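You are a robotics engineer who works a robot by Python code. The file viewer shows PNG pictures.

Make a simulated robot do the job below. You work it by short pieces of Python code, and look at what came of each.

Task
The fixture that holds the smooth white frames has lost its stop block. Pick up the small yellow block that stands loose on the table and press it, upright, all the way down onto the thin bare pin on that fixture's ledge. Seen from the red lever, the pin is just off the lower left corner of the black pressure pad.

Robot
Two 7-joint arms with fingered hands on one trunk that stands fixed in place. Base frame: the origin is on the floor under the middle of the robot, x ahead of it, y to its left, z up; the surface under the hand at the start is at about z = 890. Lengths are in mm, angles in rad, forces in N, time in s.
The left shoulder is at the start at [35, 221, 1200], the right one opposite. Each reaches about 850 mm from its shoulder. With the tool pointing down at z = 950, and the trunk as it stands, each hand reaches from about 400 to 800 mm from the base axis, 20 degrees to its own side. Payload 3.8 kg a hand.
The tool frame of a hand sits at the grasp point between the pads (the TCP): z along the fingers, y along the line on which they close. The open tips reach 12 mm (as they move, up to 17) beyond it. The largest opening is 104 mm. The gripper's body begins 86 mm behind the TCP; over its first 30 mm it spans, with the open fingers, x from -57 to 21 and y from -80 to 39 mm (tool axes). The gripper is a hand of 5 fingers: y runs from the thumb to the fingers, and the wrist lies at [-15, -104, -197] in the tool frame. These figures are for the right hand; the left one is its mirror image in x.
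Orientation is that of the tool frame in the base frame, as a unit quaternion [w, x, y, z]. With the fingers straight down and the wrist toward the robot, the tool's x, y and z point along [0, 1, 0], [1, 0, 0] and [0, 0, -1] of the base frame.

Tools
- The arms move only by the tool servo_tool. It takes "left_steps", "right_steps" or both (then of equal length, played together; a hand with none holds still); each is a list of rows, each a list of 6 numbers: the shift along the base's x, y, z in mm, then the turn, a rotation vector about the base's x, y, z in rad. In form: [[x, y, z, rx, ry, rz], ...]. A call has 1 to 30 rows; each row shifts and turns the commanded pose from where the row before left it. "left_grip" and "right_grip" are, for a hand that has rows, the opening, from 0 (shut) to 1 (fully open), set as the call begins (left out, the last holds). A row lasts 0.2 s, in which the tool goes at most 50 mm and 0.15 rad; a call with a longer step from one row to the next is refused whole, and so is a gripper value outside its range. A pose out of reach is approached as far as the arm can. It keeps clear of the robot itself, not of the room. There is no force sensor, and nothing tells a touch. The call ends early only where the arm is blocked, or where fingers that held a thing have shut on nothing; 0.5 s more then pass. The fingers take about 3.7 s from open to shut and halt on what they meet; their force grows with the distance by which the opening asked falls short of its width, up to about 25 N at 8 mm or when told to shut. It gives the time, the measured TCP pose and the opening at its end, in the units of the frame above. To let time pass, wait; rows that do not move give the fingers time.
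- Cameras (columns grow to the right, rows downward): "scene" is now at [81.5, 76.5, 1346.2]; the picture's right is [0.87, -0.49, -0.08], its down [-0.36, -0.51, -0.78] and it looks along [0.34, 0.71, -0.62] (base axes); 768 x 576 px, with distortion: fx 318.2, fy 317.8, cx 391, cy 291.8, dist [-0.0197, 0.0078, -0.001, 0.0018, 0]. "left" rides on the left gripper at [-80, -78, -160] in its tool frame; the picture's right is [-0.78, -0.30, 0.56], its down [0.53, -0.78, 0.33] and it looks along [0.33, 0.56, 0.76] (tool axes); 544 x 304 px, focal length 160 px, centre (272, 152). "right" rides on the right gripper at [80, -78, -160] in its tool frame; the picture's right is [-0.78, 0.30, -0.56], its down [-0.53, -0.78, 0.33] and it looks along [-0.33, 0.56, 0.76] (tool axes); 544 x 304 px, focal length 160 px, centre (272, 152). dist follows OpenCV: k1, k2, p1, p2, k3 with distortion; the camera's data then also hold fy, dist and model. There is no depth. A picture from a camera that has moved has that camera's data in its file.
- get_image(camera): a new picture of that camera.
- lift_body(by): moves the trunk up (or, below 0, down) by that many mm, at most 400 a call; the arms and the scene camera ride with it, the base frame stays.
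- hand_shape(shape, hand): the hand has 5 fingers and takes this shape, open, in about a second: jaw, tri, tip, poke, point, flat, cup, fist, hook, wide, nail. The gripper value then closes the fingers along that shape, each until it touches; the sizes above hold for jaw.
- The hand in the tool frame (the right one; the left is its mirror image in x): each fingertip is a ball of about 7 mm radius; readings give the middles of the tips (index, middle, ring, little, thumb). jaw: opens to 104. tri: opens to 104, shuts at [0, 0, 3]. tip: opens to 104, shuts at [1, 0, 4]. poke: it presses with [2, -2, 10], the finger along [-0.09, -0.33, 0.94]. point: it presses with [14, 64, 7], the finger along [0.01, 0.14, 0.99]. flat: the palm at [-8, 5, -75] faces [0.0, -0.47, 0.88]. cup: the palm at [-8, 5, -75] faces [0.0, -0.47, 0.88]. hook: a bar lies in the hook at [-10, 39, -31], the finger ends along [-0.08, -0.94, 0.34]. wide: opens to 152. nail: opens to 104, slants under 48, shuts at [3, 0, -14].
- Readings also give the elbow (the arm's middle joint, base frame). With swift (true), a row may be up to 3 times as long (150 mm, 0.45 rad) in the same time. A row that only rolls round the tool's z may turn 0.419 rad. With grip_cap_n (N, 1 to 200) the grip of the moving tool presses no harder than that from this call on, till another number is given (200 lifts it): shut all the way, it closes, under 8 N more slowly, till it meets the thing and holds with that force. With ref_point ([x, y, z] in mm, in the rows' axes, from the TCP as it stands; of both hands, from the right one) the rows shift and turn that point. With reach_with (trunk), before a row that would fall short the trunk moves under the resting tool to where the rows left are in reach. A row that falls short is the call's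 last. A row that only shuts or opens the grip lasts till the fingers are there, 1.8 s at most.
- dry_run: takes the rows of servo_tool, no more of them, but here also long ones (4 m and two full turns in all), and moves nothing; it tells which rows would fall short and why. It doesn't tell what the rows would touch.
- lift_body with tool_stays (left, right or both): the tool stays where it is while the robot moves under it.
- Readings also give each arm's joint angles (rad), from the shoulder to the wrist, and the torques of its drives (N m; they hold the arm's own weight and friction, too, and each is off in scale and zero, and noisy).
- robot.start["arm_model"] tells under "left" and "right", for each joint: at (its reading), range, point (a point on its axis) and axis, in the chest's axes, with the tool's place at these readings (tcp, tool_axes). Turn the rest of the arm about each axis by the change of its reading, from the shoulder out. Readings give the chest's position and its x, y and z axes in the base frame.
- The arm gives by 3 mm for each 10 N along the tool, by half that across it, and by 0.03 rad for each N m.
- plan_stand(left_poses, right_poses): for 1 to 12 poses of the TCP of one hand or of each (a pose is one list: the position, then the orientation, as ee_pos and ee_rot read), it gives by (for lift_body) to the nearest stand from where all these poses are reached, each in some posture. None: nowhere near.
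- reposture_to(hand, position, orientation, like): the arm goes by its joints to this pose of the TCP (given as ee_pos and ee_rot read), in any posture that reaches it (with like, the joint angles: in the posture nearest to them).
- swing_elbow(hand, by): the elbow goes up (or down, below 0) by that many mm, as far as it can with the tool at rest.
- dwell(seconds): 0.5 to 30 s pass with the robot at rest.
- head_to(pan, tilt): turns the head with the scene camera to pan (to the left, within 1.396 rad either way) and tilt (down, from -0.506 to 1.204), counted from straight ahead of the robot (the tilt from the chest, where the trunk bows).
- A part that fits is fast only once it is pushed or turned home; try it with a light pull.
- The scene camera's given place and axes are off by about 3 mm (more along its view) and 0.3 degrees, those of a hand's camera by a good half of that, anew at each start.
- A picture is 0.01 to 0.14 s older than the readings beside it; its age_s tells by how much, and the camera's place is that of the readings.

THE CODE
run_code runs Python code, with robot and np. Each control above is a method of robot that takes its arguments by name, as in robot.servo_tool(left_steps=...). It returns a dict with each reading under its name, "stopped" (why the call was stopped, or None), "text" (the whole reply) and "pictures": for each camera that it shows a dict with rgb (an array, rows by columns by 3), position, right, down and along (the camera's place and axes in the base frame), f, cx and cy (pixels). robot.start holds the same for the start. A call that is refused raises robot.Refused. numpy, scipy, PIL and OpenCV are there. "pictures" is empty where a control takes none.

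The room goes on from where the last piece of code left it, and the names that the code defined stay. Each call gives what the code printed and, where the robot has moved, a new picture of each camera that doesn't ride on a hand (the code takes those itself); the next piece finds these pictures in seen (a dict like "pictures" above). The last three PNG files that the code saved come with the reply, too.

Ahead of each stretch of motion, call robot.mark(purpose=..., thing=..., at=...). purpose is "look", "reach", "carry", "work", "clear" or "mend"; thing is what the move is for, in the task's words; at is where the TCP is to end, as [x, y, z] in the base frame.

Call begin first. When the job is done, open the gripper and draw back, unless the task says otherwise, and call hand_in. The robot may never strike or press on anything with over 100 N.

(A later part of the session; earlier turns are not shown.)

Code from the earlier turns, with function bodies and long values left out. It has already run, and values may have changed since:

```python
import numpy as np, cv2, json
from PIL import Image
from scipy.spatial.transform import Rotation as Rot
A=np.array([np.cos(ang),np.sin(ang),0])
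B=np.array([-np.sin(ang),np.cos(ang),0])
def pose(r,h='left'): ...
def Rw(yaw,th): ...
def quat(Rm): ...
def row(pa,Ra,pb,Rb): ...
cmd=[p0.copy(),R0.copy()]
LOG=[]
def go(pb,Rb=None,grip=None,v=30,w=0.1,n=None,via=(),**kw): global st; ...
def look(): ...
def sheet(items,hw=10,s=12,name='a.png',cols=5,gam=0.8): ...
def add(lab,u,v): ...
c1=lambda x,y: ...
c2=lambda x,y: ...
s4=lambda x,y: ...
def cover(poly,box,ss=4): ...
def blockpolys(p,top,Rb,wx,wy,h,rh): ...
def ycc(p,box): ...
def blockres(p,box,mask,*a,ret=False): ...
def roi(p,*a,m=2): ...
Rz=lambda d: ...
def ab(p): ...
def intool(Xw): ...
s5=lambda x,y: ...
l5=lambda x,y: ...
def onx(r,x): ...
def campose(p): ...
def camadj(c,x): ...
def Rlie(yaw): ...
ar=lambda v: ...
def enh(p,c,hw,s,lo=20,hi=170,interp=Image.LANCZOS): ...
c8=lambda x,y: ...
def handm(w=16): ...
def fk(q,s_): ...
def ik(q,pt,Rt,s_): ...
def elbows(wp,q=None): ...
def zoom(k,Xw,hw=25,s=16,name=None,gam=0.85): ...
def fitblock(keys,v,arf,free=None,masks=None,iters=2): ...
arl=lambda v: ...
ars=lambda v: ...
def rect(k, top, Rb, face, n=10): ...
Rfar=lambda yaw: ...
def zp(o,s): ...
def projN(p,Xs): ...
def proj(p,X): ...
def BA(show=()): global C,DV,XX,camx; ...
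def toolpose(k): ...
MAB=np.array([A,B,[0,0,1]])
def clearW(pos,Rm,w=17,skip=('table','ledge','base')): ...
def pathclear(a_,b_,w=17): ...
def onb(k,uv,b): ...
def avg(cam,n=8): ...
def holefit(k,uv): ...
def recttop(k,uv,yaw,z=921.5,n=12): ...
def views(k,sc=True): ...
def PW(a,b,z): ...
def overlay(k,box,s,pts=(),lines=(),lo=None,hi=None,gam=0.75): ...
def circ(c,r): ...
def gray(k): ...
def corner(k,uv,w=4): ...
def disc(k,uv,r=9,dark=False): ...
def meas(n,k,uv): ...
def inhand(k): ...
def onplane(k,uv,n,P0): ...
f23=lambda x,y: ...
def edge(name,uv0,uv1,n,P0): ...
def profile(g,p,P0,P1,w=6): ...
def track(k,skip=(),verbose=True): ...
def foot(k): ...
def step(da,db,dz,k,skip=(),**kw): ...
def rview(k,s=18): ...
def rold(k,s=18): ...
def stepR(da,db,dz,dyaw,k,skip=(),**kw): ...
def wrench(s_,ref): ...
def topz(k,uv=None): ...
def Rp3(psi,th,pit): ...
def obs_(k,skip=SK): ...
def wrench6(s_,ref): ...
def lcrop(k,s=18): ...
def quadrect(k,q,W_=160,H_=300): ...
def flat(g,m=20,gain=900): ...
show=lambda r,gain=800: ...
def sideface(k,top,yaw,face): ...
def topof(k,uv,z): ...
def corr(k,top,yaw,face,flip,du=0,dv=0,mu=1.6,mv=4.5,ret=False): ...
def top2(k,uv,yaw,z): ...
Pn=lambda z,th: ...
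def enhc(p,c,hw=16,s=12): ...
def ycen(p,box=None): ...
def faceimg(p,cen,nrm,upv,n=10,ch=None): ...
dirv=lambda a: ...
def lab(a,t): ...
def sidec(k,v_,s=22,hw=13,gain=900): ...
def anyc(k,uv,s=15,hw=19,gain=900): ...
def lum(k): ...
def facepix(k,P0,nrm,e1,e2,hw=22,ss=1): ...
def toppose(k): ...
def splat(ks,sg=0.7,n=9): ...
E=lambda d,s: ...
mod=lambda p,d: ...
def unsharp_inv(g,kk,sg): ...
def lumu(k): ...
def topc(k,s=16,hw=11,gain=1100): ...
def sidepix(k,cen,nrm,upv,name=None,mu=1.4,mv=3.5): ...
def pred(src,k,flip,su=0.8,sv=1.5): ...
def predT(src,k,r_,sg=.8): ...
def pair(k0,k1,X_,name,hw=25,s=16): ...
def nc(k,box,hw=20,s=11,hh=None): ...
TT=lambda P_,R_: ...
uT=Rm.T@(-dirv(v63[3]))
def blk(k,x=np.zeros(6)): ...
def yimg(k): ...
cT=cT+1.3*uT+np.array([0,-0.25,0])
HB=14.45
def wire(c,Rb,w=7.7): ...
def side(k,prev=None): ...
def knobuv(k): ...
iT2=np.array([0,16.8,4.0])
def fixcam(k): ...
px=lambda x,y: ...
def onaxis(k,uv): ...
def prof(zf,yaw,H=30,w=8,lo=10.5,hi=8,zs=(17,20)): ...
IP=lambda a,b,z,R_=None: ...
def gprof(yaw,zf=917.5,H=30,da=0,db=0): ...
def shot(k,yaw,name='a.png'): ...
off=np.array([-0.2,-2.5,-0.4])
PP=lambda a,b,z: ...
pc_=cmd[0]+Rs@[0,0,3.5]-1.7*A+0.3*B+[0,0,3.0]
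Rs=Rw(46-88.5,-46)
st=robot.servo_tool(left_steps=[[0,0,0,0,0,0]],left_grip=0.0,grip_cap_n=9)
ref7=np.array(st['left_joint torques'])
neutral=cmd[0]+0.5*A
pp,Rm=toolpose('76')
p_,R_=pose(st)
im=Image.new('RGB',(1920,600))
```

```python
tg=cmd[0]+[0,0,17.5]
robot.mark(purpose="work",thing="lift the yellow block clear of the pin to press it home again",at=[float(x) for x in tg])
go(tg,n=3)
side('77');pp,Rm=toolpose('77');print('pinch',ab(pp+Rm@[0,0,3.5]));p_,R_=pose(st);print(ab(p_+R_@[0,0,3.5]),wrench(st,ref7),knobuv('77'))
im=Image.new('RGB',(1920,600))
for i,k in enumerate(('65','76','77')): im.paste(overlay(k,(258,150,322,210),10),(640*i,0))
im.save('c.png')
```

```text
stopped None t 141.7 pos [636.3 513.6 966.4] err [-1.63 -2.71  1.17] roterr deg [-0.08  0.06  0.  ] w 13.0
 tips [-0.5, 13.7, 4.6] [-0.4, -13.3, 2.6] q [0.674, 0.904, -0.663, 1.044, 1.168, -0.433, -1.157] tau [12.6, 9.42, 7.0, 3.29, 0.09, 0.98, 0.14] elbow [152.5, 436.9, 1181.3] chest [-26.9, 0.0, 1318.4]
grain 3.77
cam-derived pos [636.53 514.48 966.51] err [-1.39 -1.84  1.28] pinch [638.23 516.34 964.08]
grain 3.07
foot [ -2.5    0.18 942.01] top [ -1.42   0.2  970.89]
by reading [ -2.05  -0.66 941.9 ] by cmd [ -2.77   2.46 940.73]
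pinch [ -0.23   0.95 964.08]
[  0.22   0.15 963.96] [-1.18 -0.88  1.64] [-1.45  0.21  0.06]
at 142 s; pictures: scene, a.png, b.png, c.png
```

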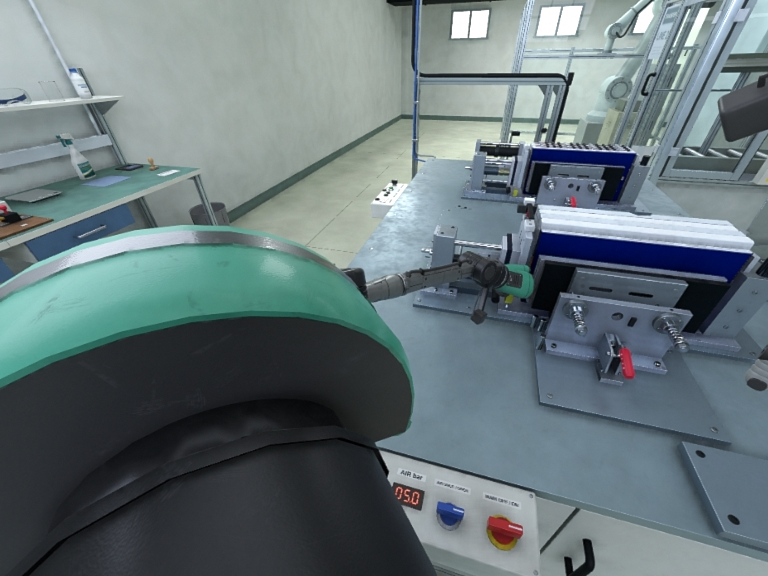

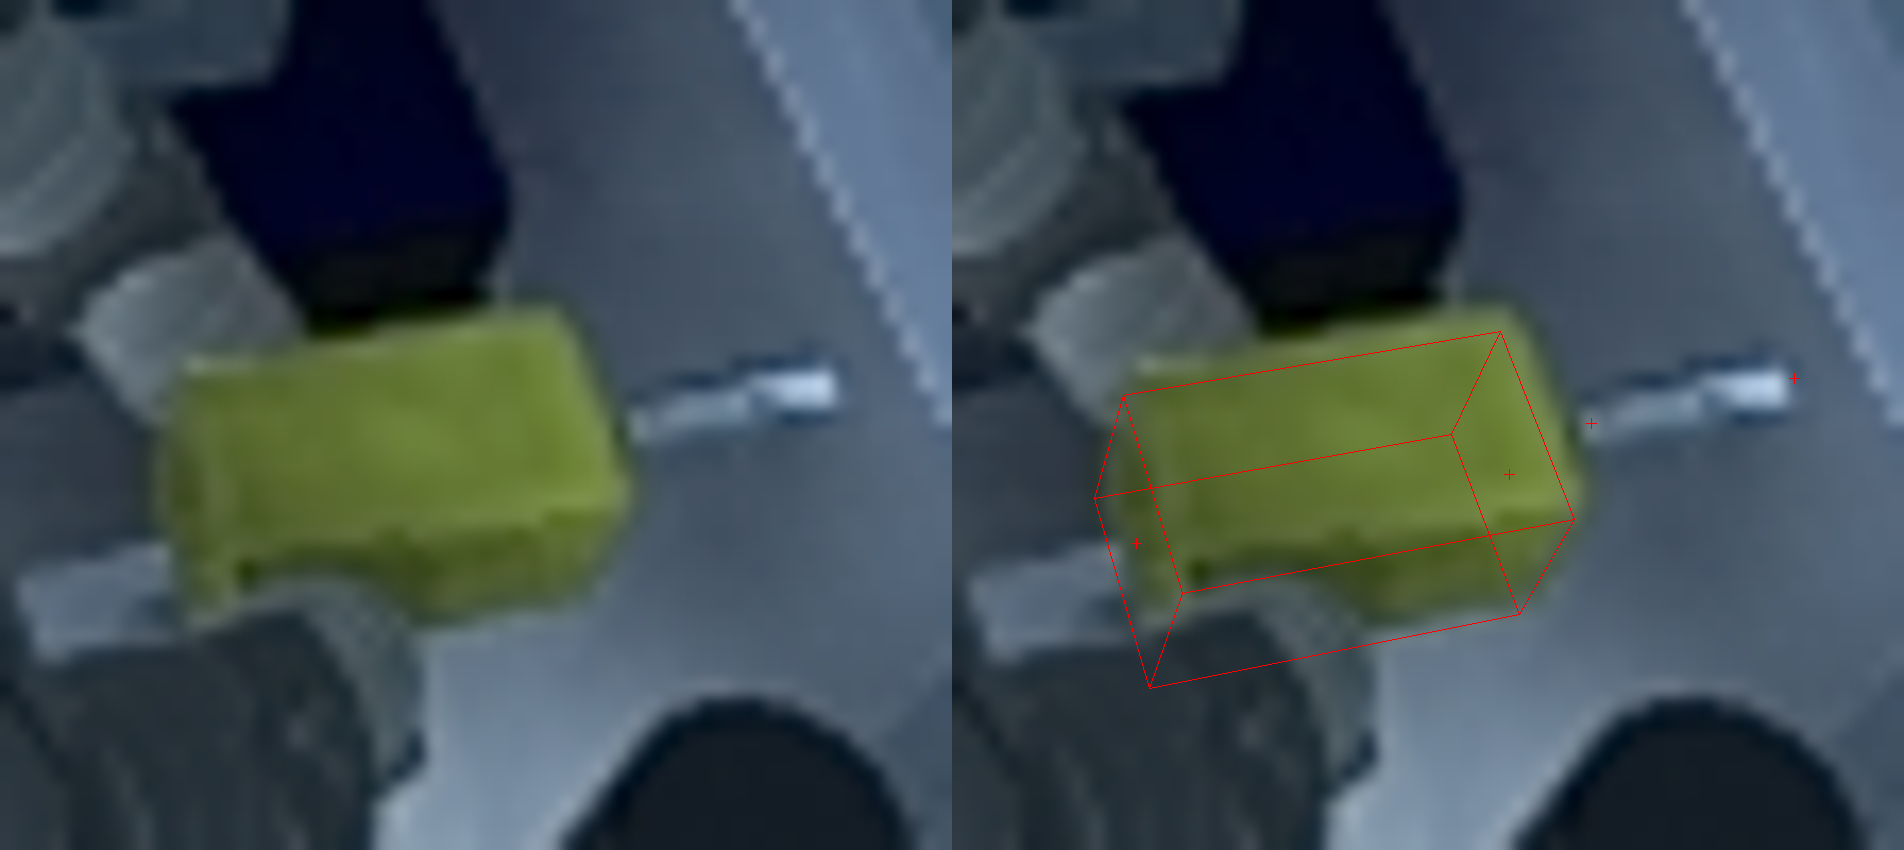

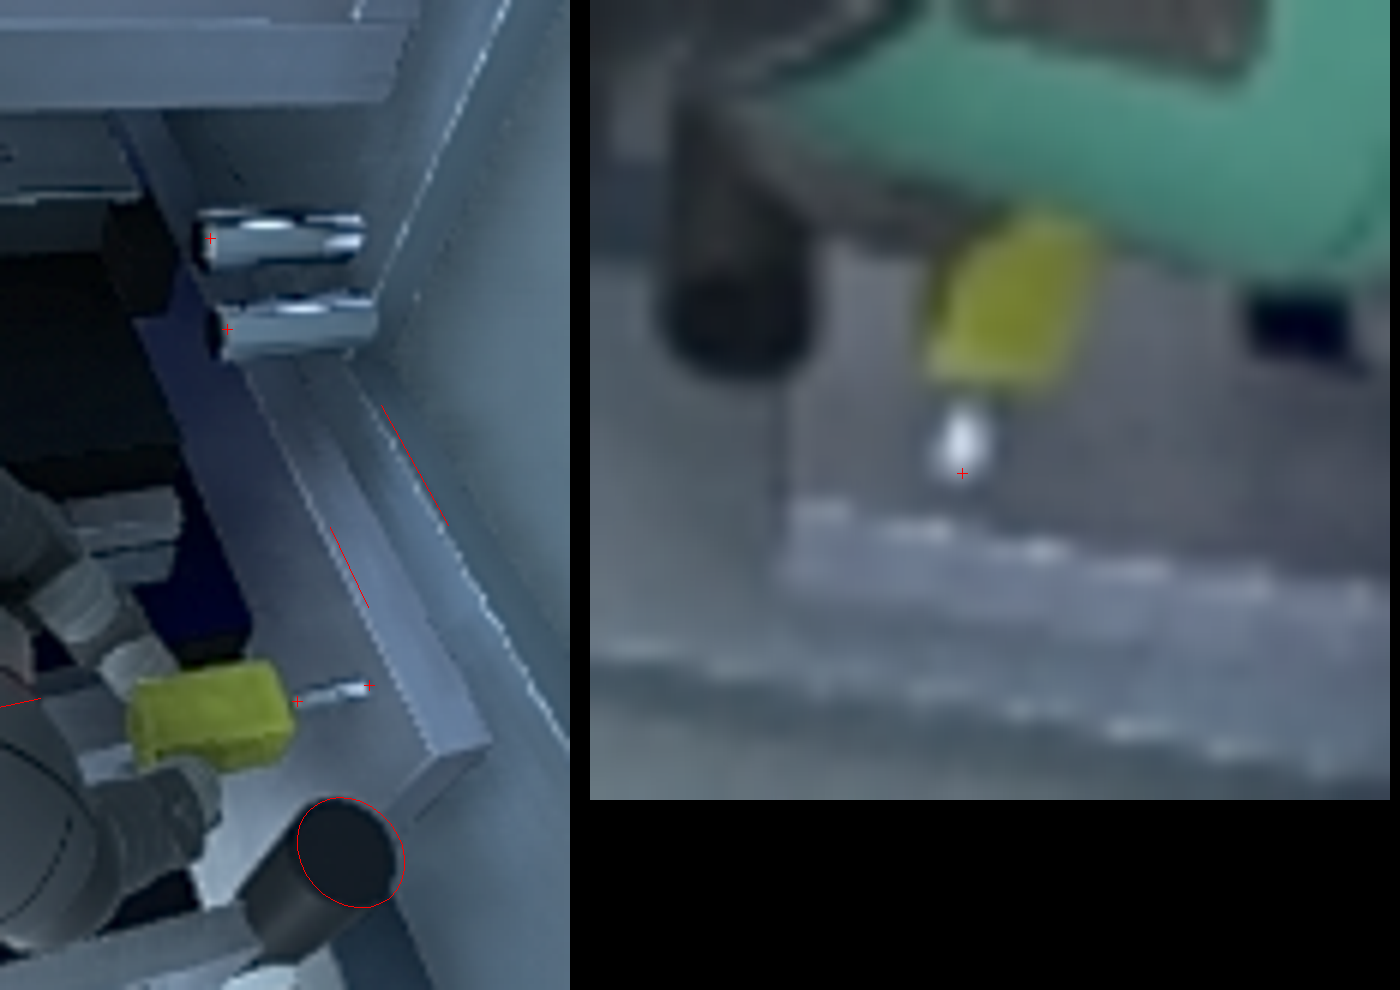

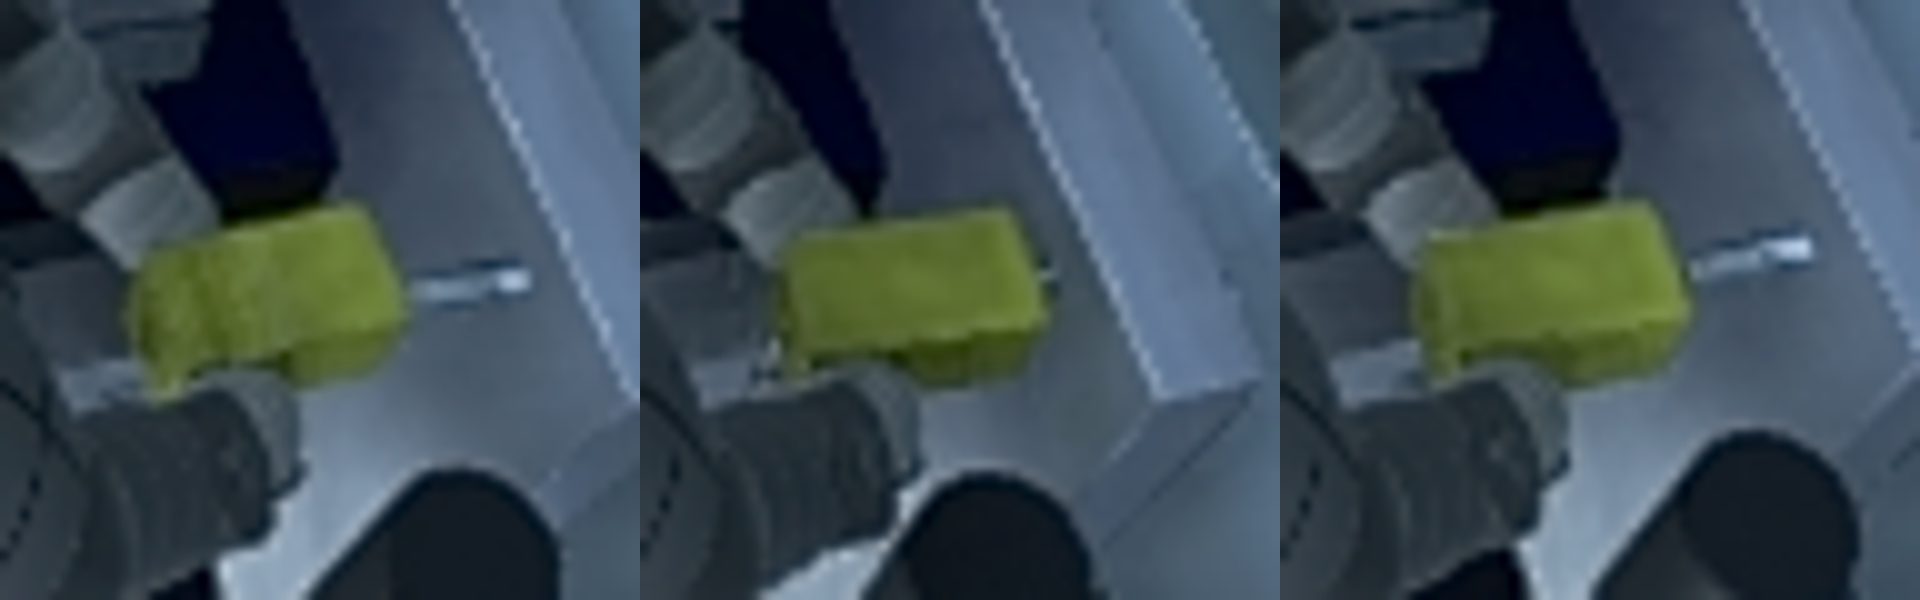

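```python
fT2=cT-HB*uT+cmd[1].T@(1.7*A+[0,0,-1.1]);ft=cmd[0]+cmd[1]@fT2+0.7*A
Ru=Rot.from_rotvec(np.radians(-2.5)*B).as_matrix()@Rz(-1)@cmd[1]
robot.mark(purpose="work",thing="put the yellow block back down onto the pin",at=[float(x) for x in ft+[0,0,-14]-Ru@fT2])
go(ft+[0,0,-14]-Ru@fT2,Ru,via=[(ft+[0,0,-1.5]-Ru@fT2,Ru)],v=3.2)
side('78');pp,Rm=toolpose('78');print('pinch',ab(pp+Rm@[0,0,3.5]));p_,R_=pose(st);print(ab(p_+R_@[0,0,3.5]),wrench(st,ref7),knobuv('78'))
im=Image.new('RGB',(1920,600))
for i,k in enumerate(('66','77','78')): im.paste(overlay(k,(258,150,322,210),10),(640*i,0))
im.save('c.png')
```

```text
stopped None t 143.1 pos [637.3 515.  950.4] err [-0.3  -1.62 -0.83] roterr deg [-0.03  0.06  0.12] w 13.0
 tips [-0.5, 13.7, 4.6] [-0.6, -13.3, 2.7] q [0.651, 0.878, -0.637, 0.983, 1.349, -0.382, -1.356] tau [11.84, 9.87, 6.97, 3.14, 0.12, 1.09, 0.14] elbow [152.9, 433.2, 1172.2] chest [-26.7, -0.2, 1318.4]
grain 3.04
cam-derived pos [637.53 516.54 950.75] err [-0.06 -0.08 -0.48] pinch [639.34 518.29 948.32]
grain 3.09
foot [ -2.1    2.39 926.17] top [ -2.28   2.41 955.07]
by reading [ -1.22   1.09 925.82] by cmd [ -2.12   2.49 926.65]
pinch [ -0.78   3.13 948.32]
[  0.11   1.86 947.97] [-0.45 -0.34  1.28] [-0.56  0.29 -0.05]
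at 143 s; pictures: scene, a.png, b.png, c.png
```

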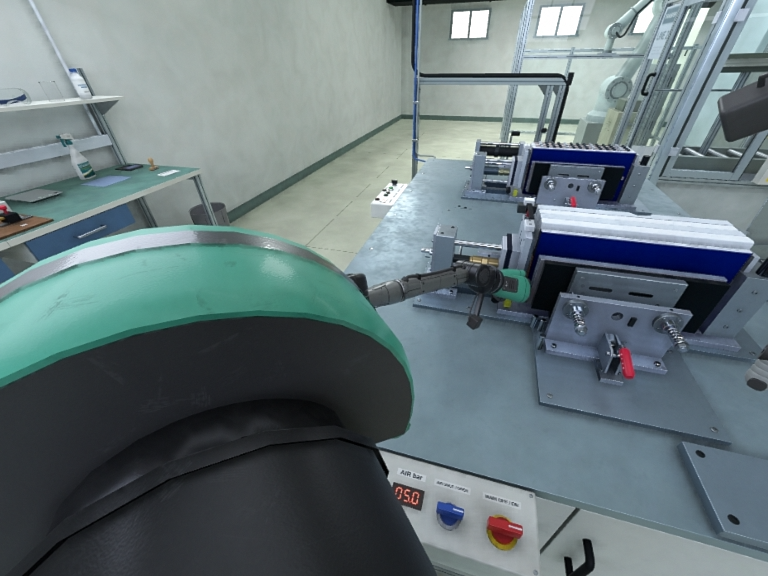

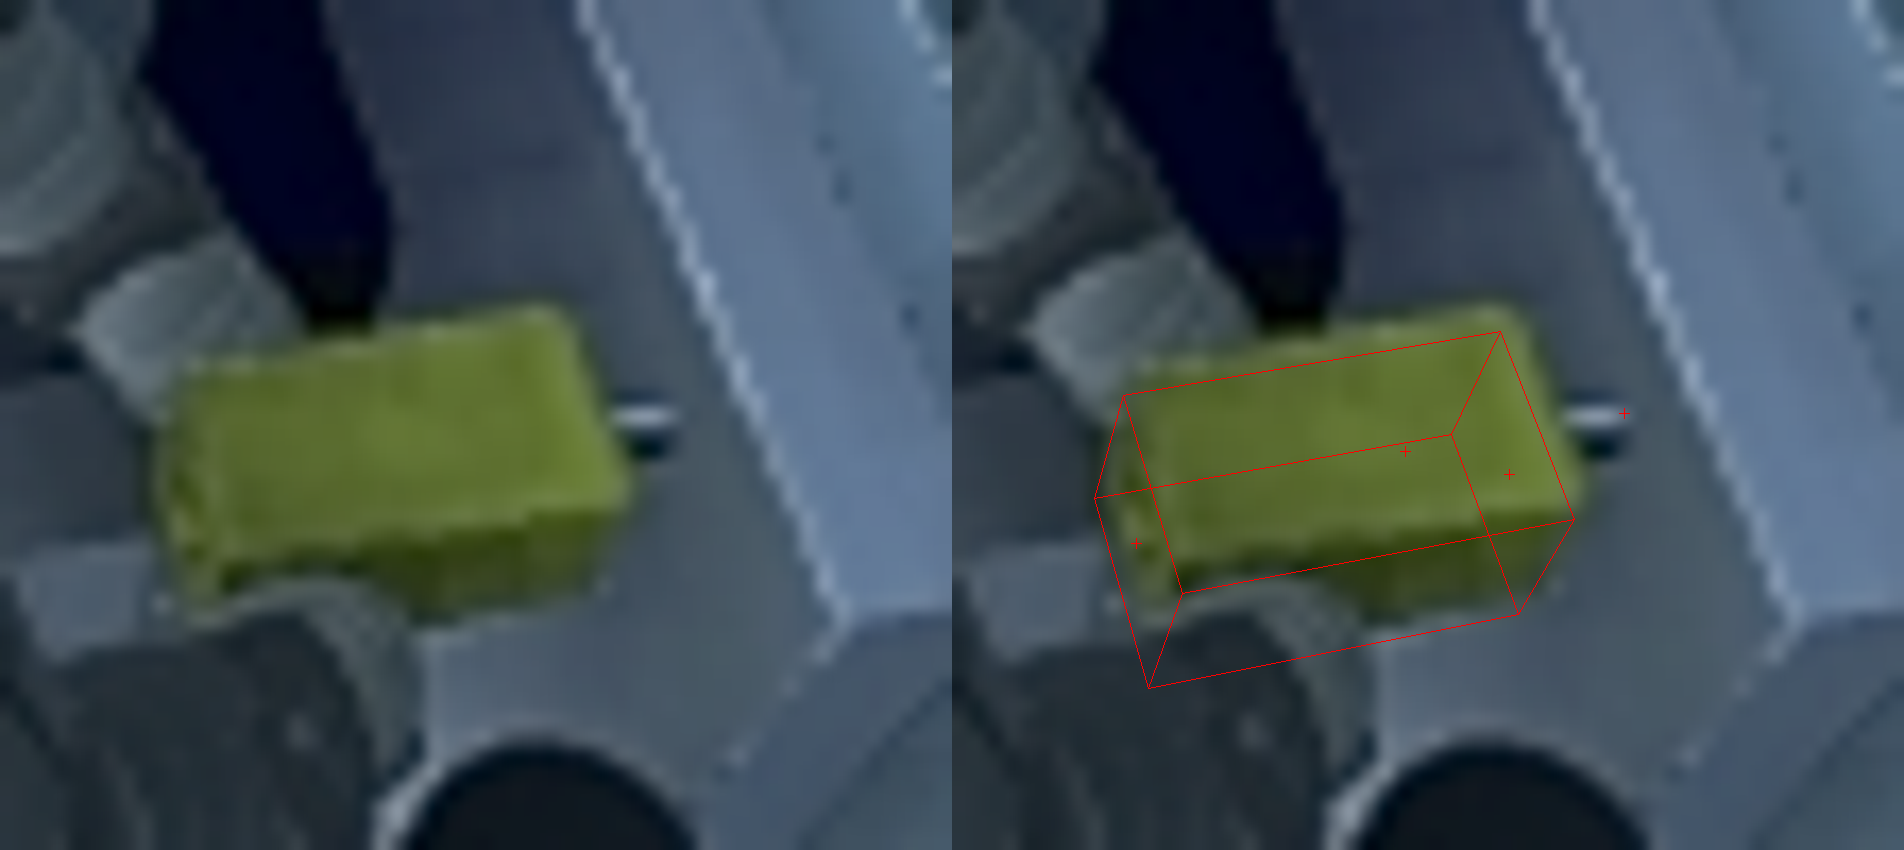

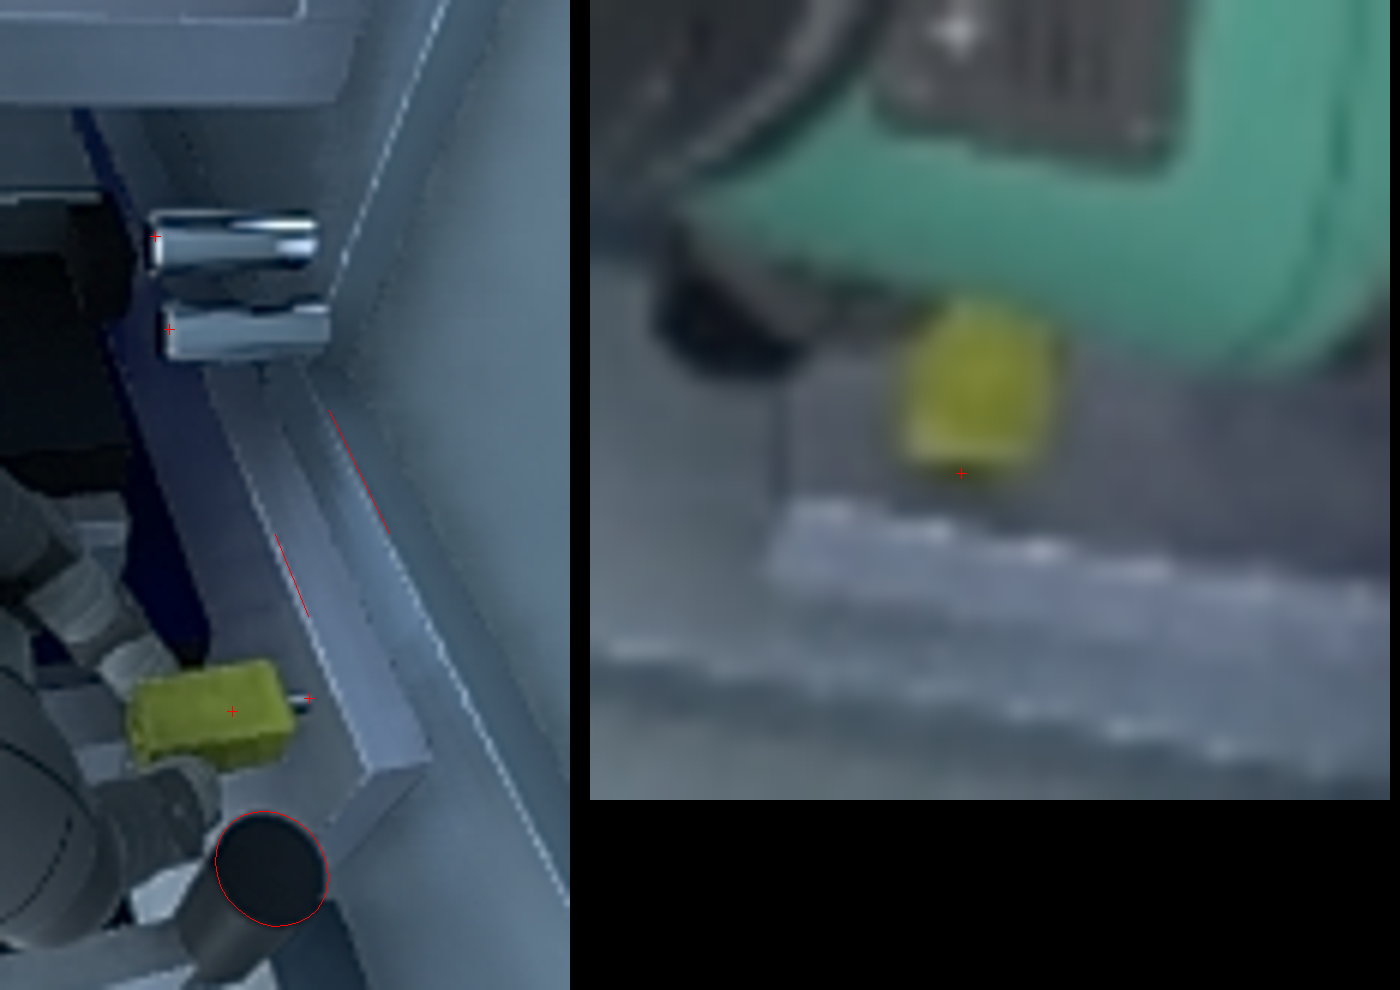

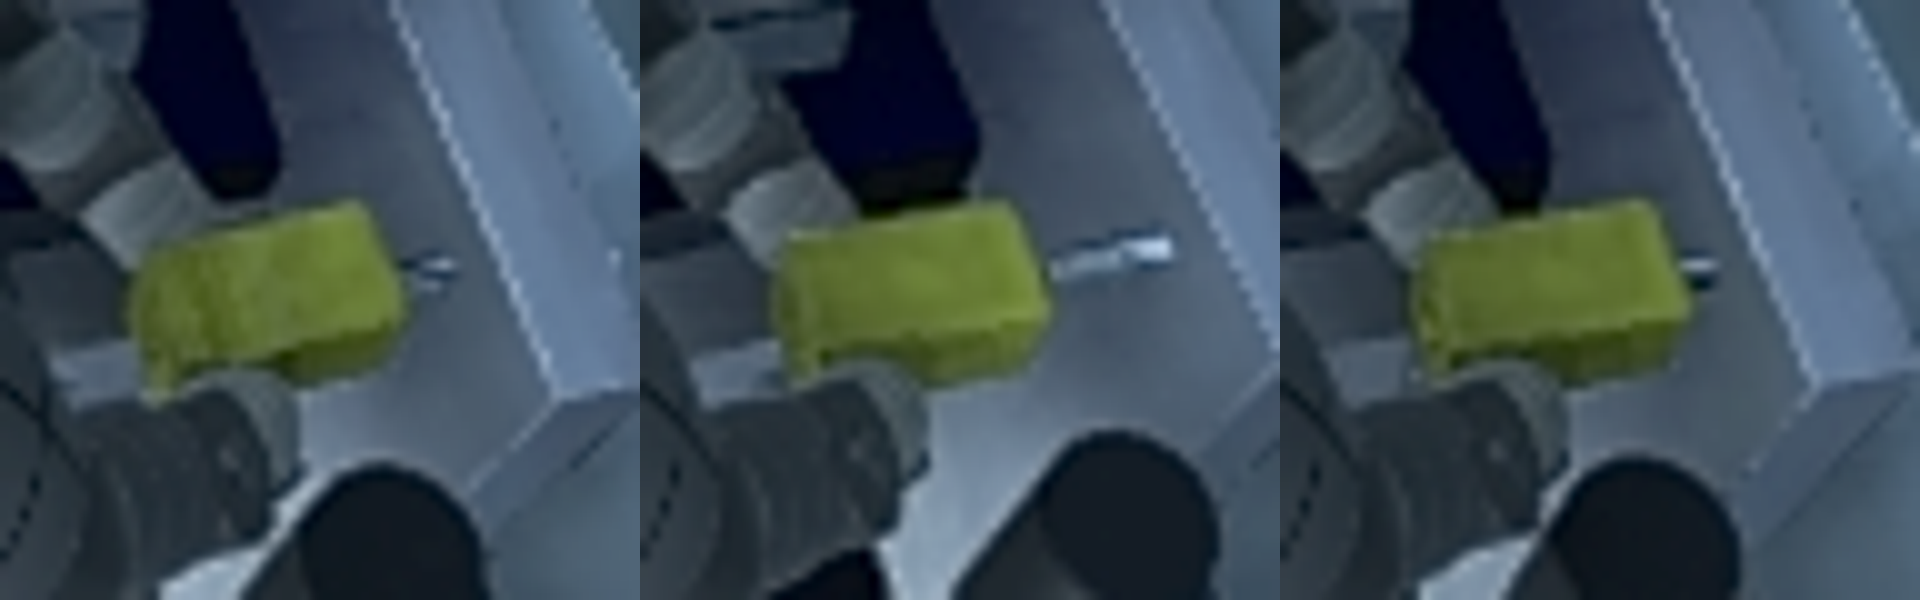

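```python
print(cmd)
print(st['text'])
side('79')
```

```text
[array([637.6 , 516.62, 951.23]), array([[ 0.46,  0.72,  0.52],
       [ 0.53, -0.69,  0.5 ],
       [ 0.72,  0.04, -0.69]])]
time_s: 143.1
left_ee_pos: [637.3, 515.0, 950.4]
left_ee_rot: [-0.136, 0.842, 0.372, 0.366]
left_grip_width: 13.0
left_shape: tip
left_fingertips: [[-0.5, 13.7, 4.6], [9.0, -2.0, -59.3], [25.4, -5.2, -65.5], [36.9, -5.5, -70.1], [-0.6, -13.3, 2.7]]
left_joint angles: [0.651, 0.878, -0.637, 0.983, 1.349, -0.382, -1.356]
left_joint torques: [11.84, 9.87, 6.97, 3.14, 0.12, 1.09, 0.14]
left_elbow: [152.9, 433.2, 1172.2]
right_ee_pos: [423.8, 79.0, 1267.4]
right_ee_rot: [0.0, 0.708, 0.707, 0.0]
right_grip_width: 103.8
right_shape: jaw
right_fingertips: [[6.2, 57.3, 2.9], [-11.1, 58.9, 4.6], [-27.7, 59.0, -0.3], [-43.3, 56.7, -18.7], [0.1, -59.0, 2.0]]
right_joint angles: [1.943, 0.236, -1.485, 1.754, -1.841, 1.635, -1.644]
right_joint torques: [13.96, 1.52, 7.8, -1.14, -0.67, -0.33, -0.02]
right_elbow: [287.0, -261.0, 1425.2]
left joints allow a turn about the tool's z of: [0.873, -2.443]
trunk travel left (down, up): [-389.0, 67.0]
chest position: [-26.7, -0.2, 1318.4]
chest axes: [[0.9999, 0.0, -0.0135], [0.0, 1.0, 0.0], [0.0135, 0.0, 0.9999]]
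head pan, tilt: [1.061, 0.628]
grain 3.13
cam-derived pos [637.53 516.54 950.75] err [-0.06 -0.08 -0.48] pinch [639.34 518.29 948.32]
grain 2.84
foot [ -2.1    2.39 926.17] top [ -2.28   2.41 955.07]
by reading [ -1.22   1.09 925.82] by cmd [ -2.12   2.49 926.65]
at 143 s; pictures: a.png, b.png
```

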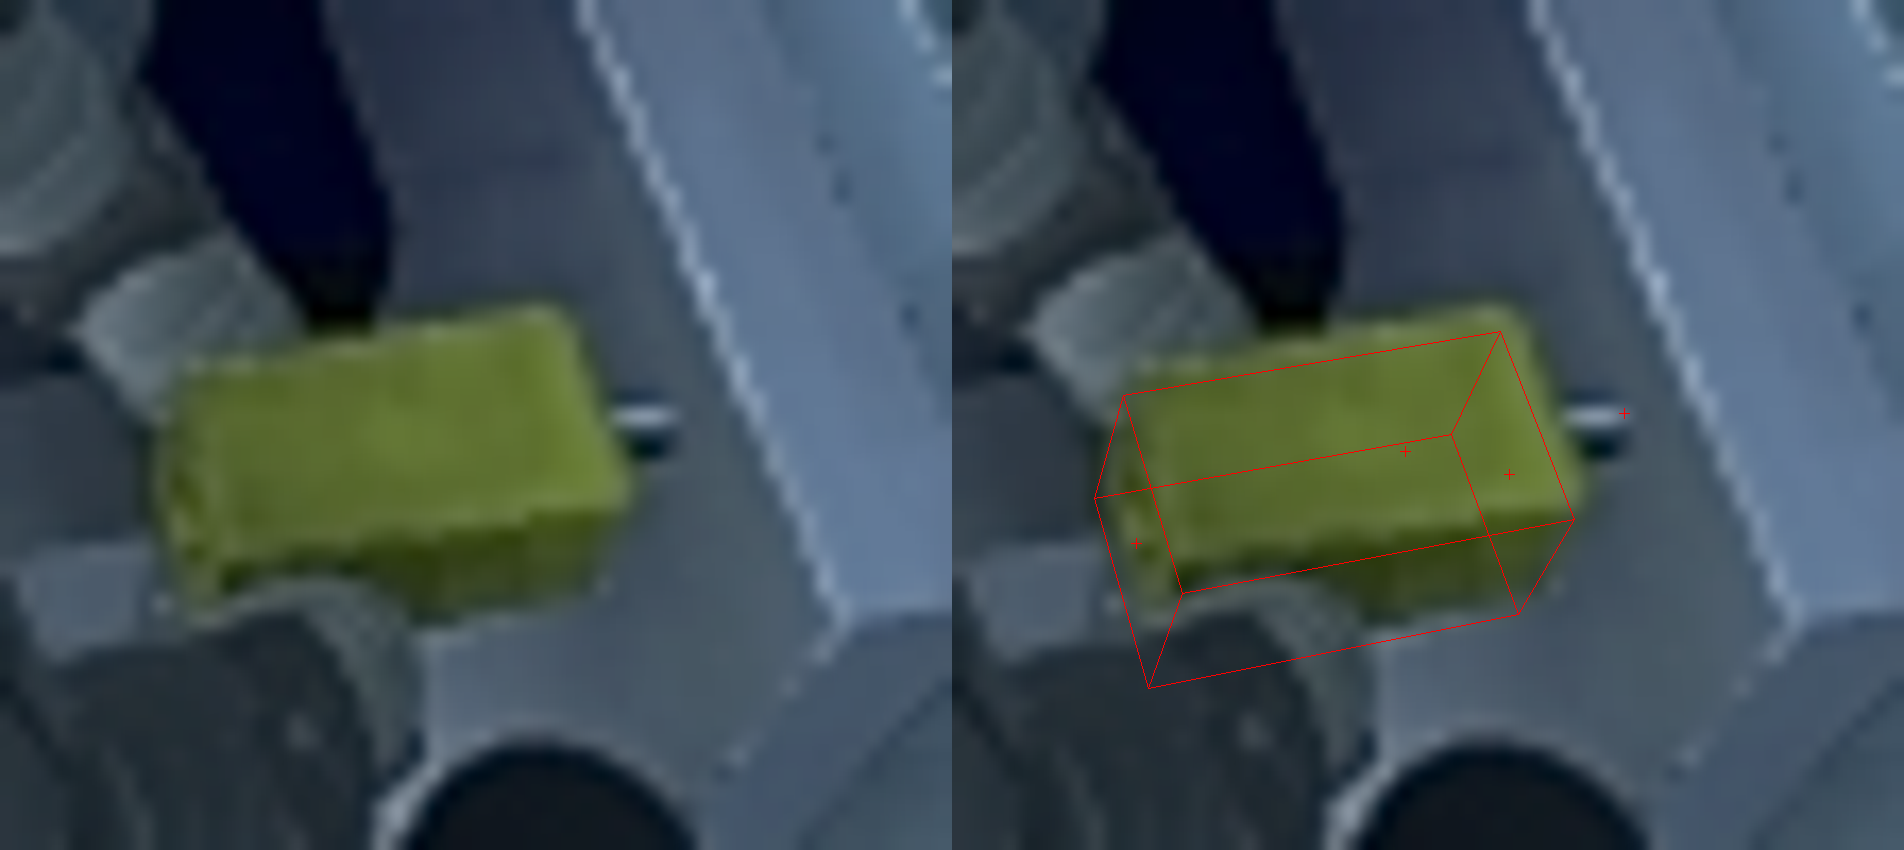

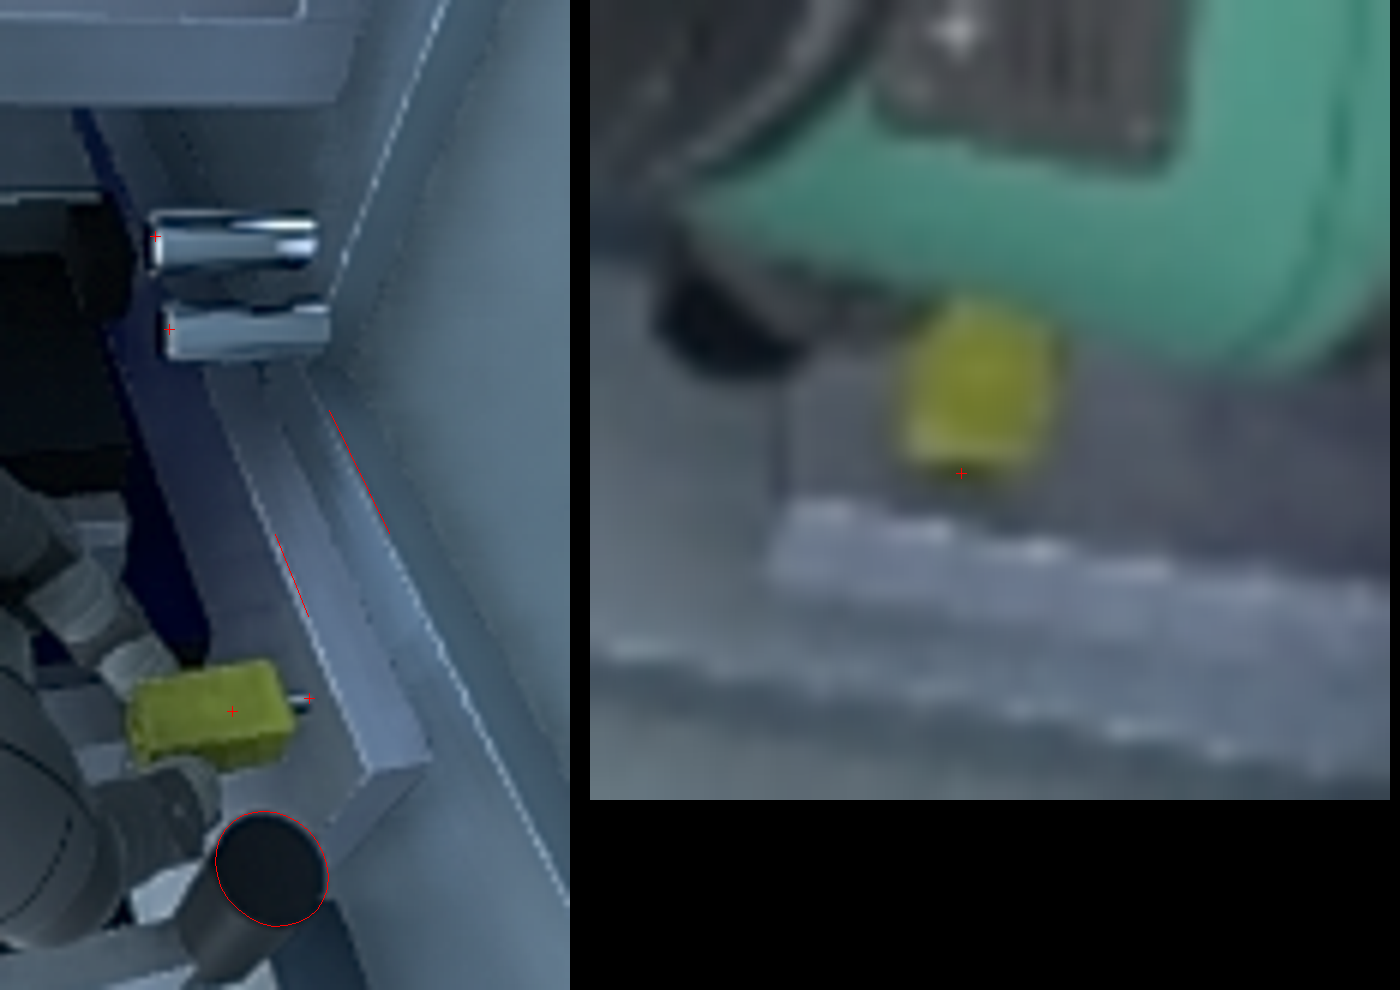

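```python
robot.mark(purpose='work',thing='yellow block onto the pin',at=[float(x) for x in cmd[0]+[0,0,10]])
go(cmd[0],grip=0.19,n=1)
side('80');shot('80',-90)
```

```text
stopped None t 144.4 pos [637.5 514.9 950.7] err [-0.1  -1.72 -0.53] roterr deg [ 0.05 -0.03  0.01] w 22.2
 tips [-1.4, 16.6, 3.7] [-0.1, -16.1, 1.9] q [0.653, 0.878, -0.639, 0.983, 1.347, -0.382, -1.354] tau [11.81, 9.45, 6.6, 2.5, 0.1, 0.81, 0.11] elbow [152.9, 433.2, 1172.2] chest [-26.6, -0.2, 1318.4]
grain 2.92
cam-derived pos [637.74 516.36 951.1 ] err [ 0.15 -0.26 -0.13] pinch [639.55 518.11 948.68]
grain 3.77
foot [ -1.82   2.41 926.53] top [ -2.01   2.42 955.43]
by reading [ -1.     1.21 926.12] by cmd [ -2.12   2.49 926.65]
at 144 s; pictures: scene, b.png, a.png
```

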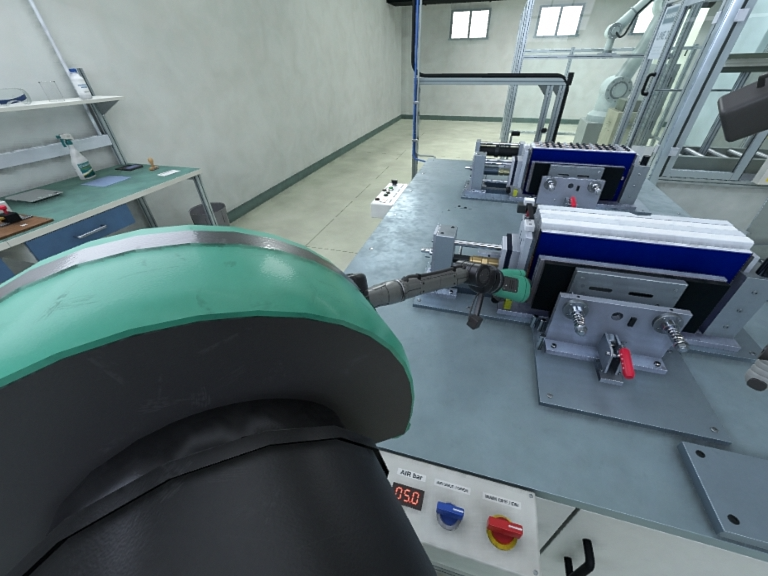

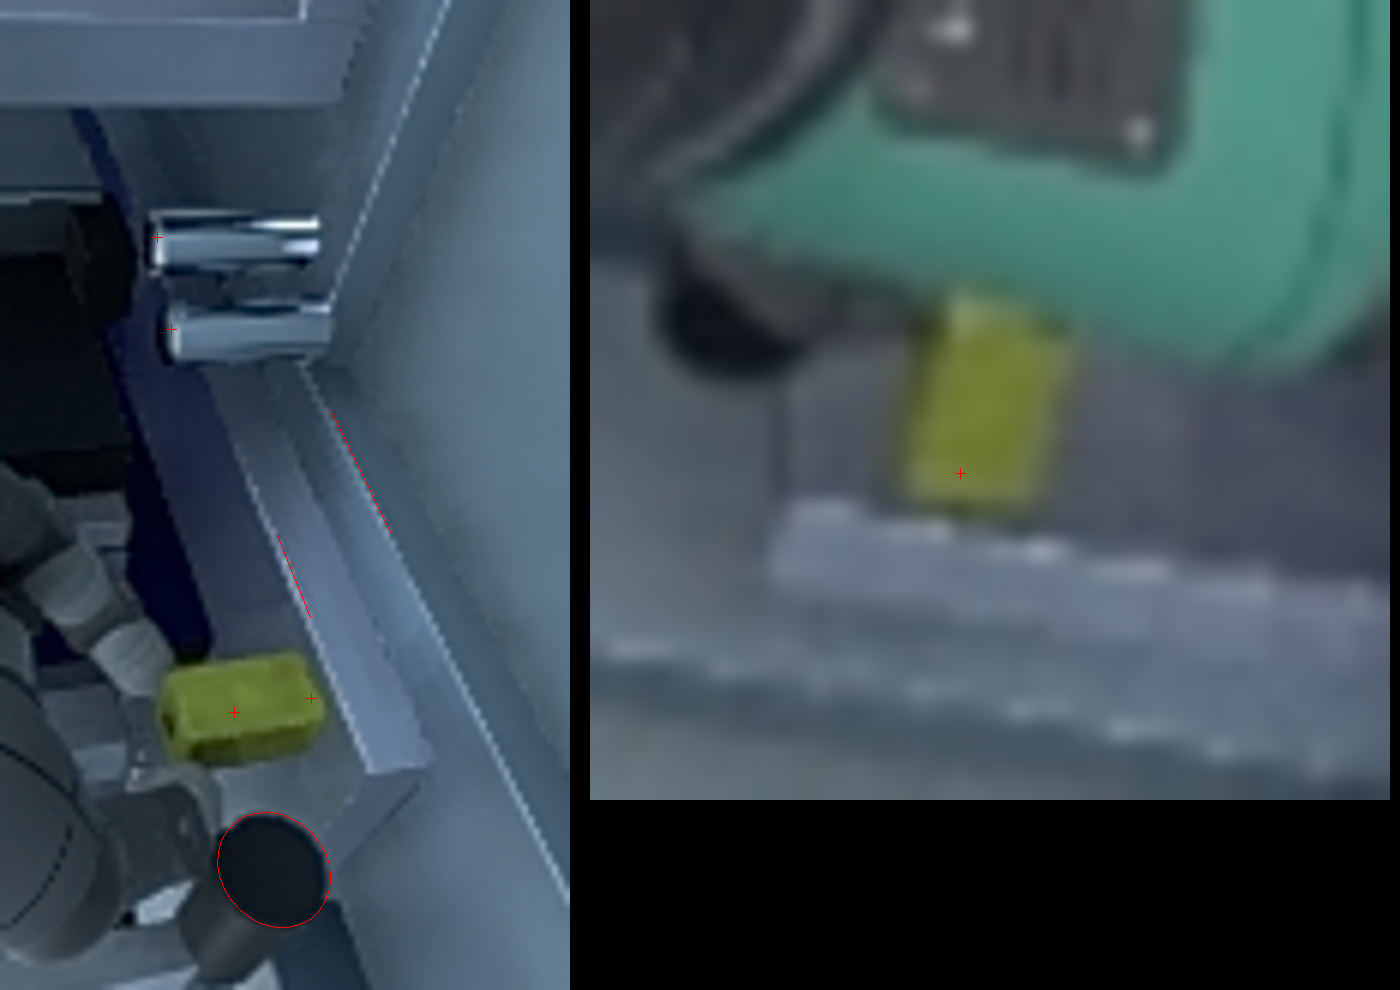

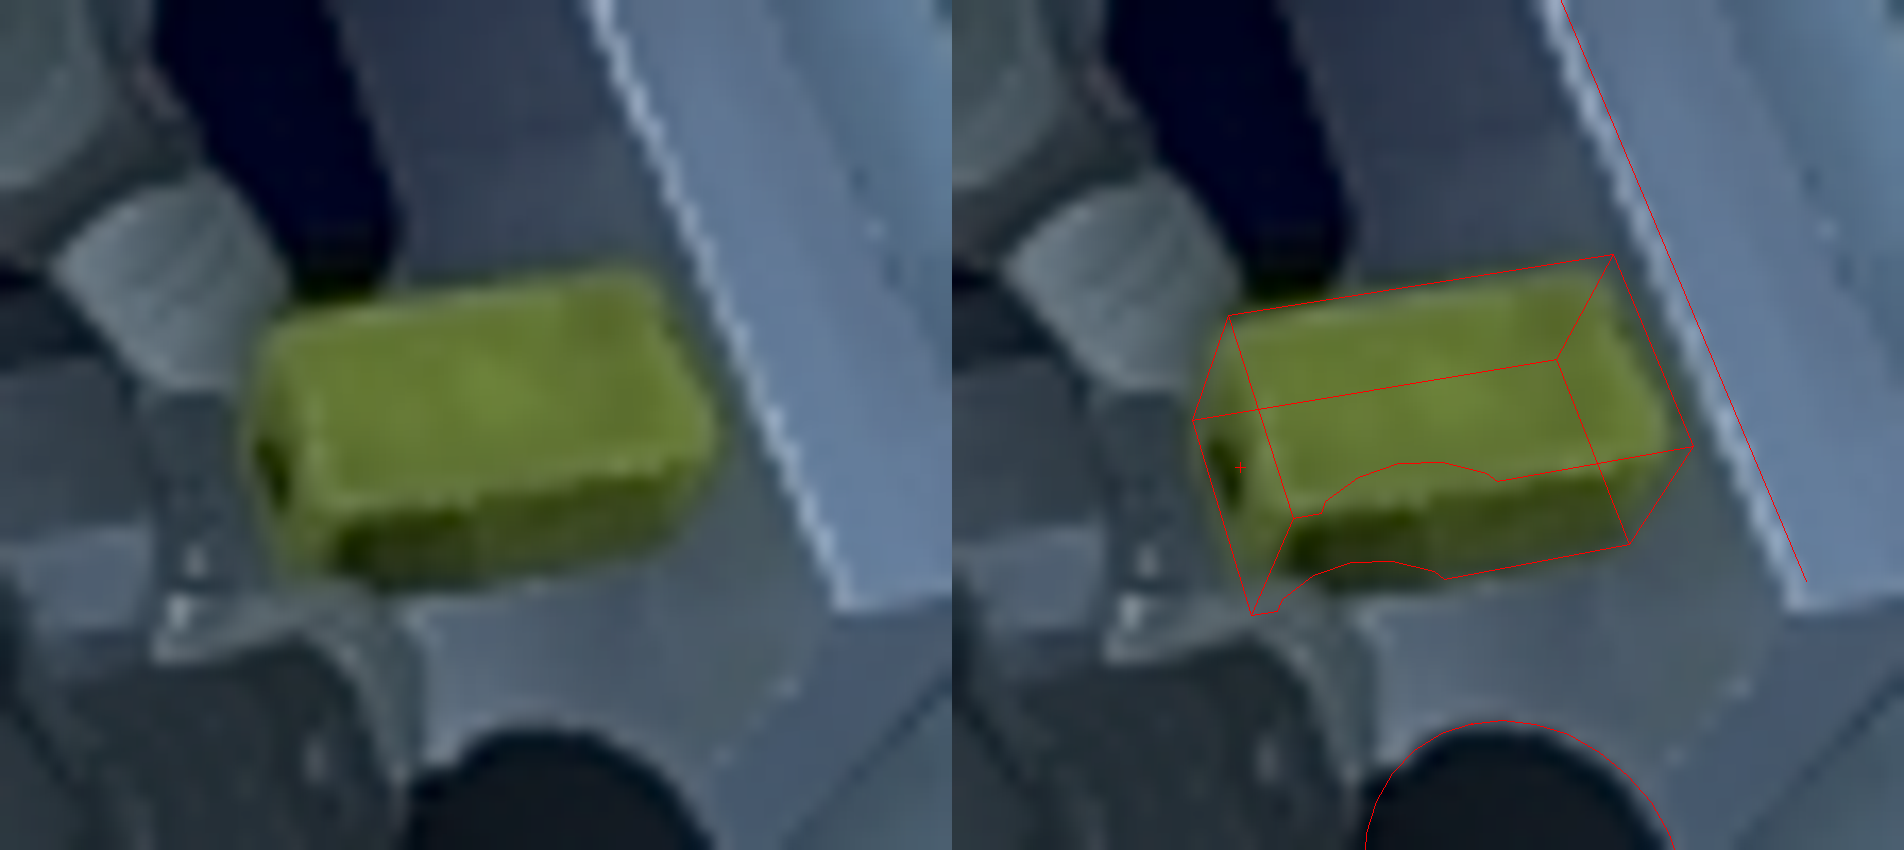

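```python
print('HB',HB,'iT2',iT2,'off',off)
cur=(cmd[0].copy(),cmd[1].copy())
up=(cur[0]+[0,0,11],cur[1])
print('up',pathclear(cur,up,22))
for psi,th,pit in [(-45,-15,20),(-45,-20,25),(-45,-20,20),(-55,-25,20),(-60,-25,15),(-60,-30,10),(-70,-30,0),(-89.5,-46,0),(-89.5,-30,0),(-80,-30,-10),(-89.5,-35,-10)]:
    R_=Rp3(psi,th,pit)
    out=[]
    for z in (960,953,948):
        p_=IP(0,0,z,R_)
        out.append(clearW(p_[0]+off,R_,22))
    p_=IP(0,0,953,R_)
    print((psi,th,pit),out,'thumb',ab(p_[0]+off+R_@[0,-16.1,1.9]).round(),'tool z',(MAB@R_[:,2]).round(2),'down in tool',(R_.T@[0,0,-1]).round(2),'rot',np.degrees(np.linalg.norm(row(*up,*p_)[3:])).round())
```

```text
HB 14.45 iT2 [ 0.  16.8  4. ] off [-0.2 -2.5 -0.4]
up (np.float64(-1.0), 'knob')
(-45, -15, 20) [(np.float64(4.1), 'push'), (np.float64(4.1), 'push'), (np.float64(4.1), 'push')] thumb [-22. -23. 944.] tool z [ 0.05  0.42 -0.91] down in tool [-0.24 -0.34  0.91] rot 51.0
(-45, -20, 25) [(np.float64(7.5), 'push'), (np.float64(7.5), 'push'), (np.float64(8.1), 'push')] thumb [-21. -22. 941.] tool z [ 0.04  0.52 -0.85] down in tool [-0.31 -0.42  0.85] rot 50.0
(-45, -20, 20) [(np.float64(5.6), 'push'), (np.float64(5.6), 'push'), (np.float64(5.6), 'push')] thumb [-22. -23. 944.] tool z [-0.01  0.47 -0.88] down in tool [-0.32 -0.34  0.88] rot 50.0
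(-55, -25, 20) [(np.float64(6.3), 'knob'), (np.float64(6.2), 'knob'), (np.float64(6.2), 'knob')] thumb [-25. -19. 944.] tool z [ 0.01  0.52 -0.85] down in tool [-0.4  -0.34  0.85] rot 40.0
(-60, -25, 15) [(np.float64(3.6), 'push'), (np.float64(3.6), 'push'), (np.float64(3.6), 'push')] thumb [-28. -17. 946.] tool z [-0.01  0.48 -0.88] down in tool [-0.41 -0.26  0.88] rot 36.0
(-60, -30, 10) [(np.float64(1.3), 'push'), (np.float64(1.3), 'push'), (np.float64(1.3), 'push')] thumb [-28. -17. 949.] tool z [-0.12  0.51 -0.85] down in tool [-0.49 -0.17  0.85] rot 33.0
(-70, -30, 0) [(np.float64(-6.2), 'push'), (np.float64(-6.2), 'push'), (np.float64(-6.2), 'push')] thumb [-31. -12. 955.] tool z [-0.17  0.47 -0.87] down in tool [-0.5   0.    0.87] rot 25.0
(-89.5, -46, 0) [(np.float64(3.2), 'knob'), (np.float64(-3.8), 'knob'), (np.float64(-7.5), 'knob')] thumb [-33.  -2. 954.] tool z [-0.01  0.72 -0.69] down in tool [-0.72  0.    0.69] rot 2.0
(-89.5, -30, 0) [(np.float64(-7.9), 'push'), (np.float64(-7.9), 'push'), (np.float64(-7.9), 'push')] thumb [-33.  -1. 955.] tool z [-0.    0.5  -0.87] down in tool [-0.5   0.    0.87] rot 16.0
(-80, -30, -10) [(np.float64(-10.0), 'push'), (np.float64(-10.0), 'push'), (np.float64(-10.0), 'push')] thumb [-31.  -7. 961.] tool z [-0.23  0.47 -0.85] down in tool [-0.49  0.17  0.85] rot 23.0
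(-89.5, -35, -10) [(np.float64(-2.4), 'push'), (np.float64(-2.4), 'push'), (np.float64(-3.0), 'knob')] thumb [-32.  -1. 960.] tool z [-0.15  0.57 -0.81] down in tool [-0.56  0.17  0.81] rot 17.0
at 144 s; pictures: none, as the robot has not moved
```

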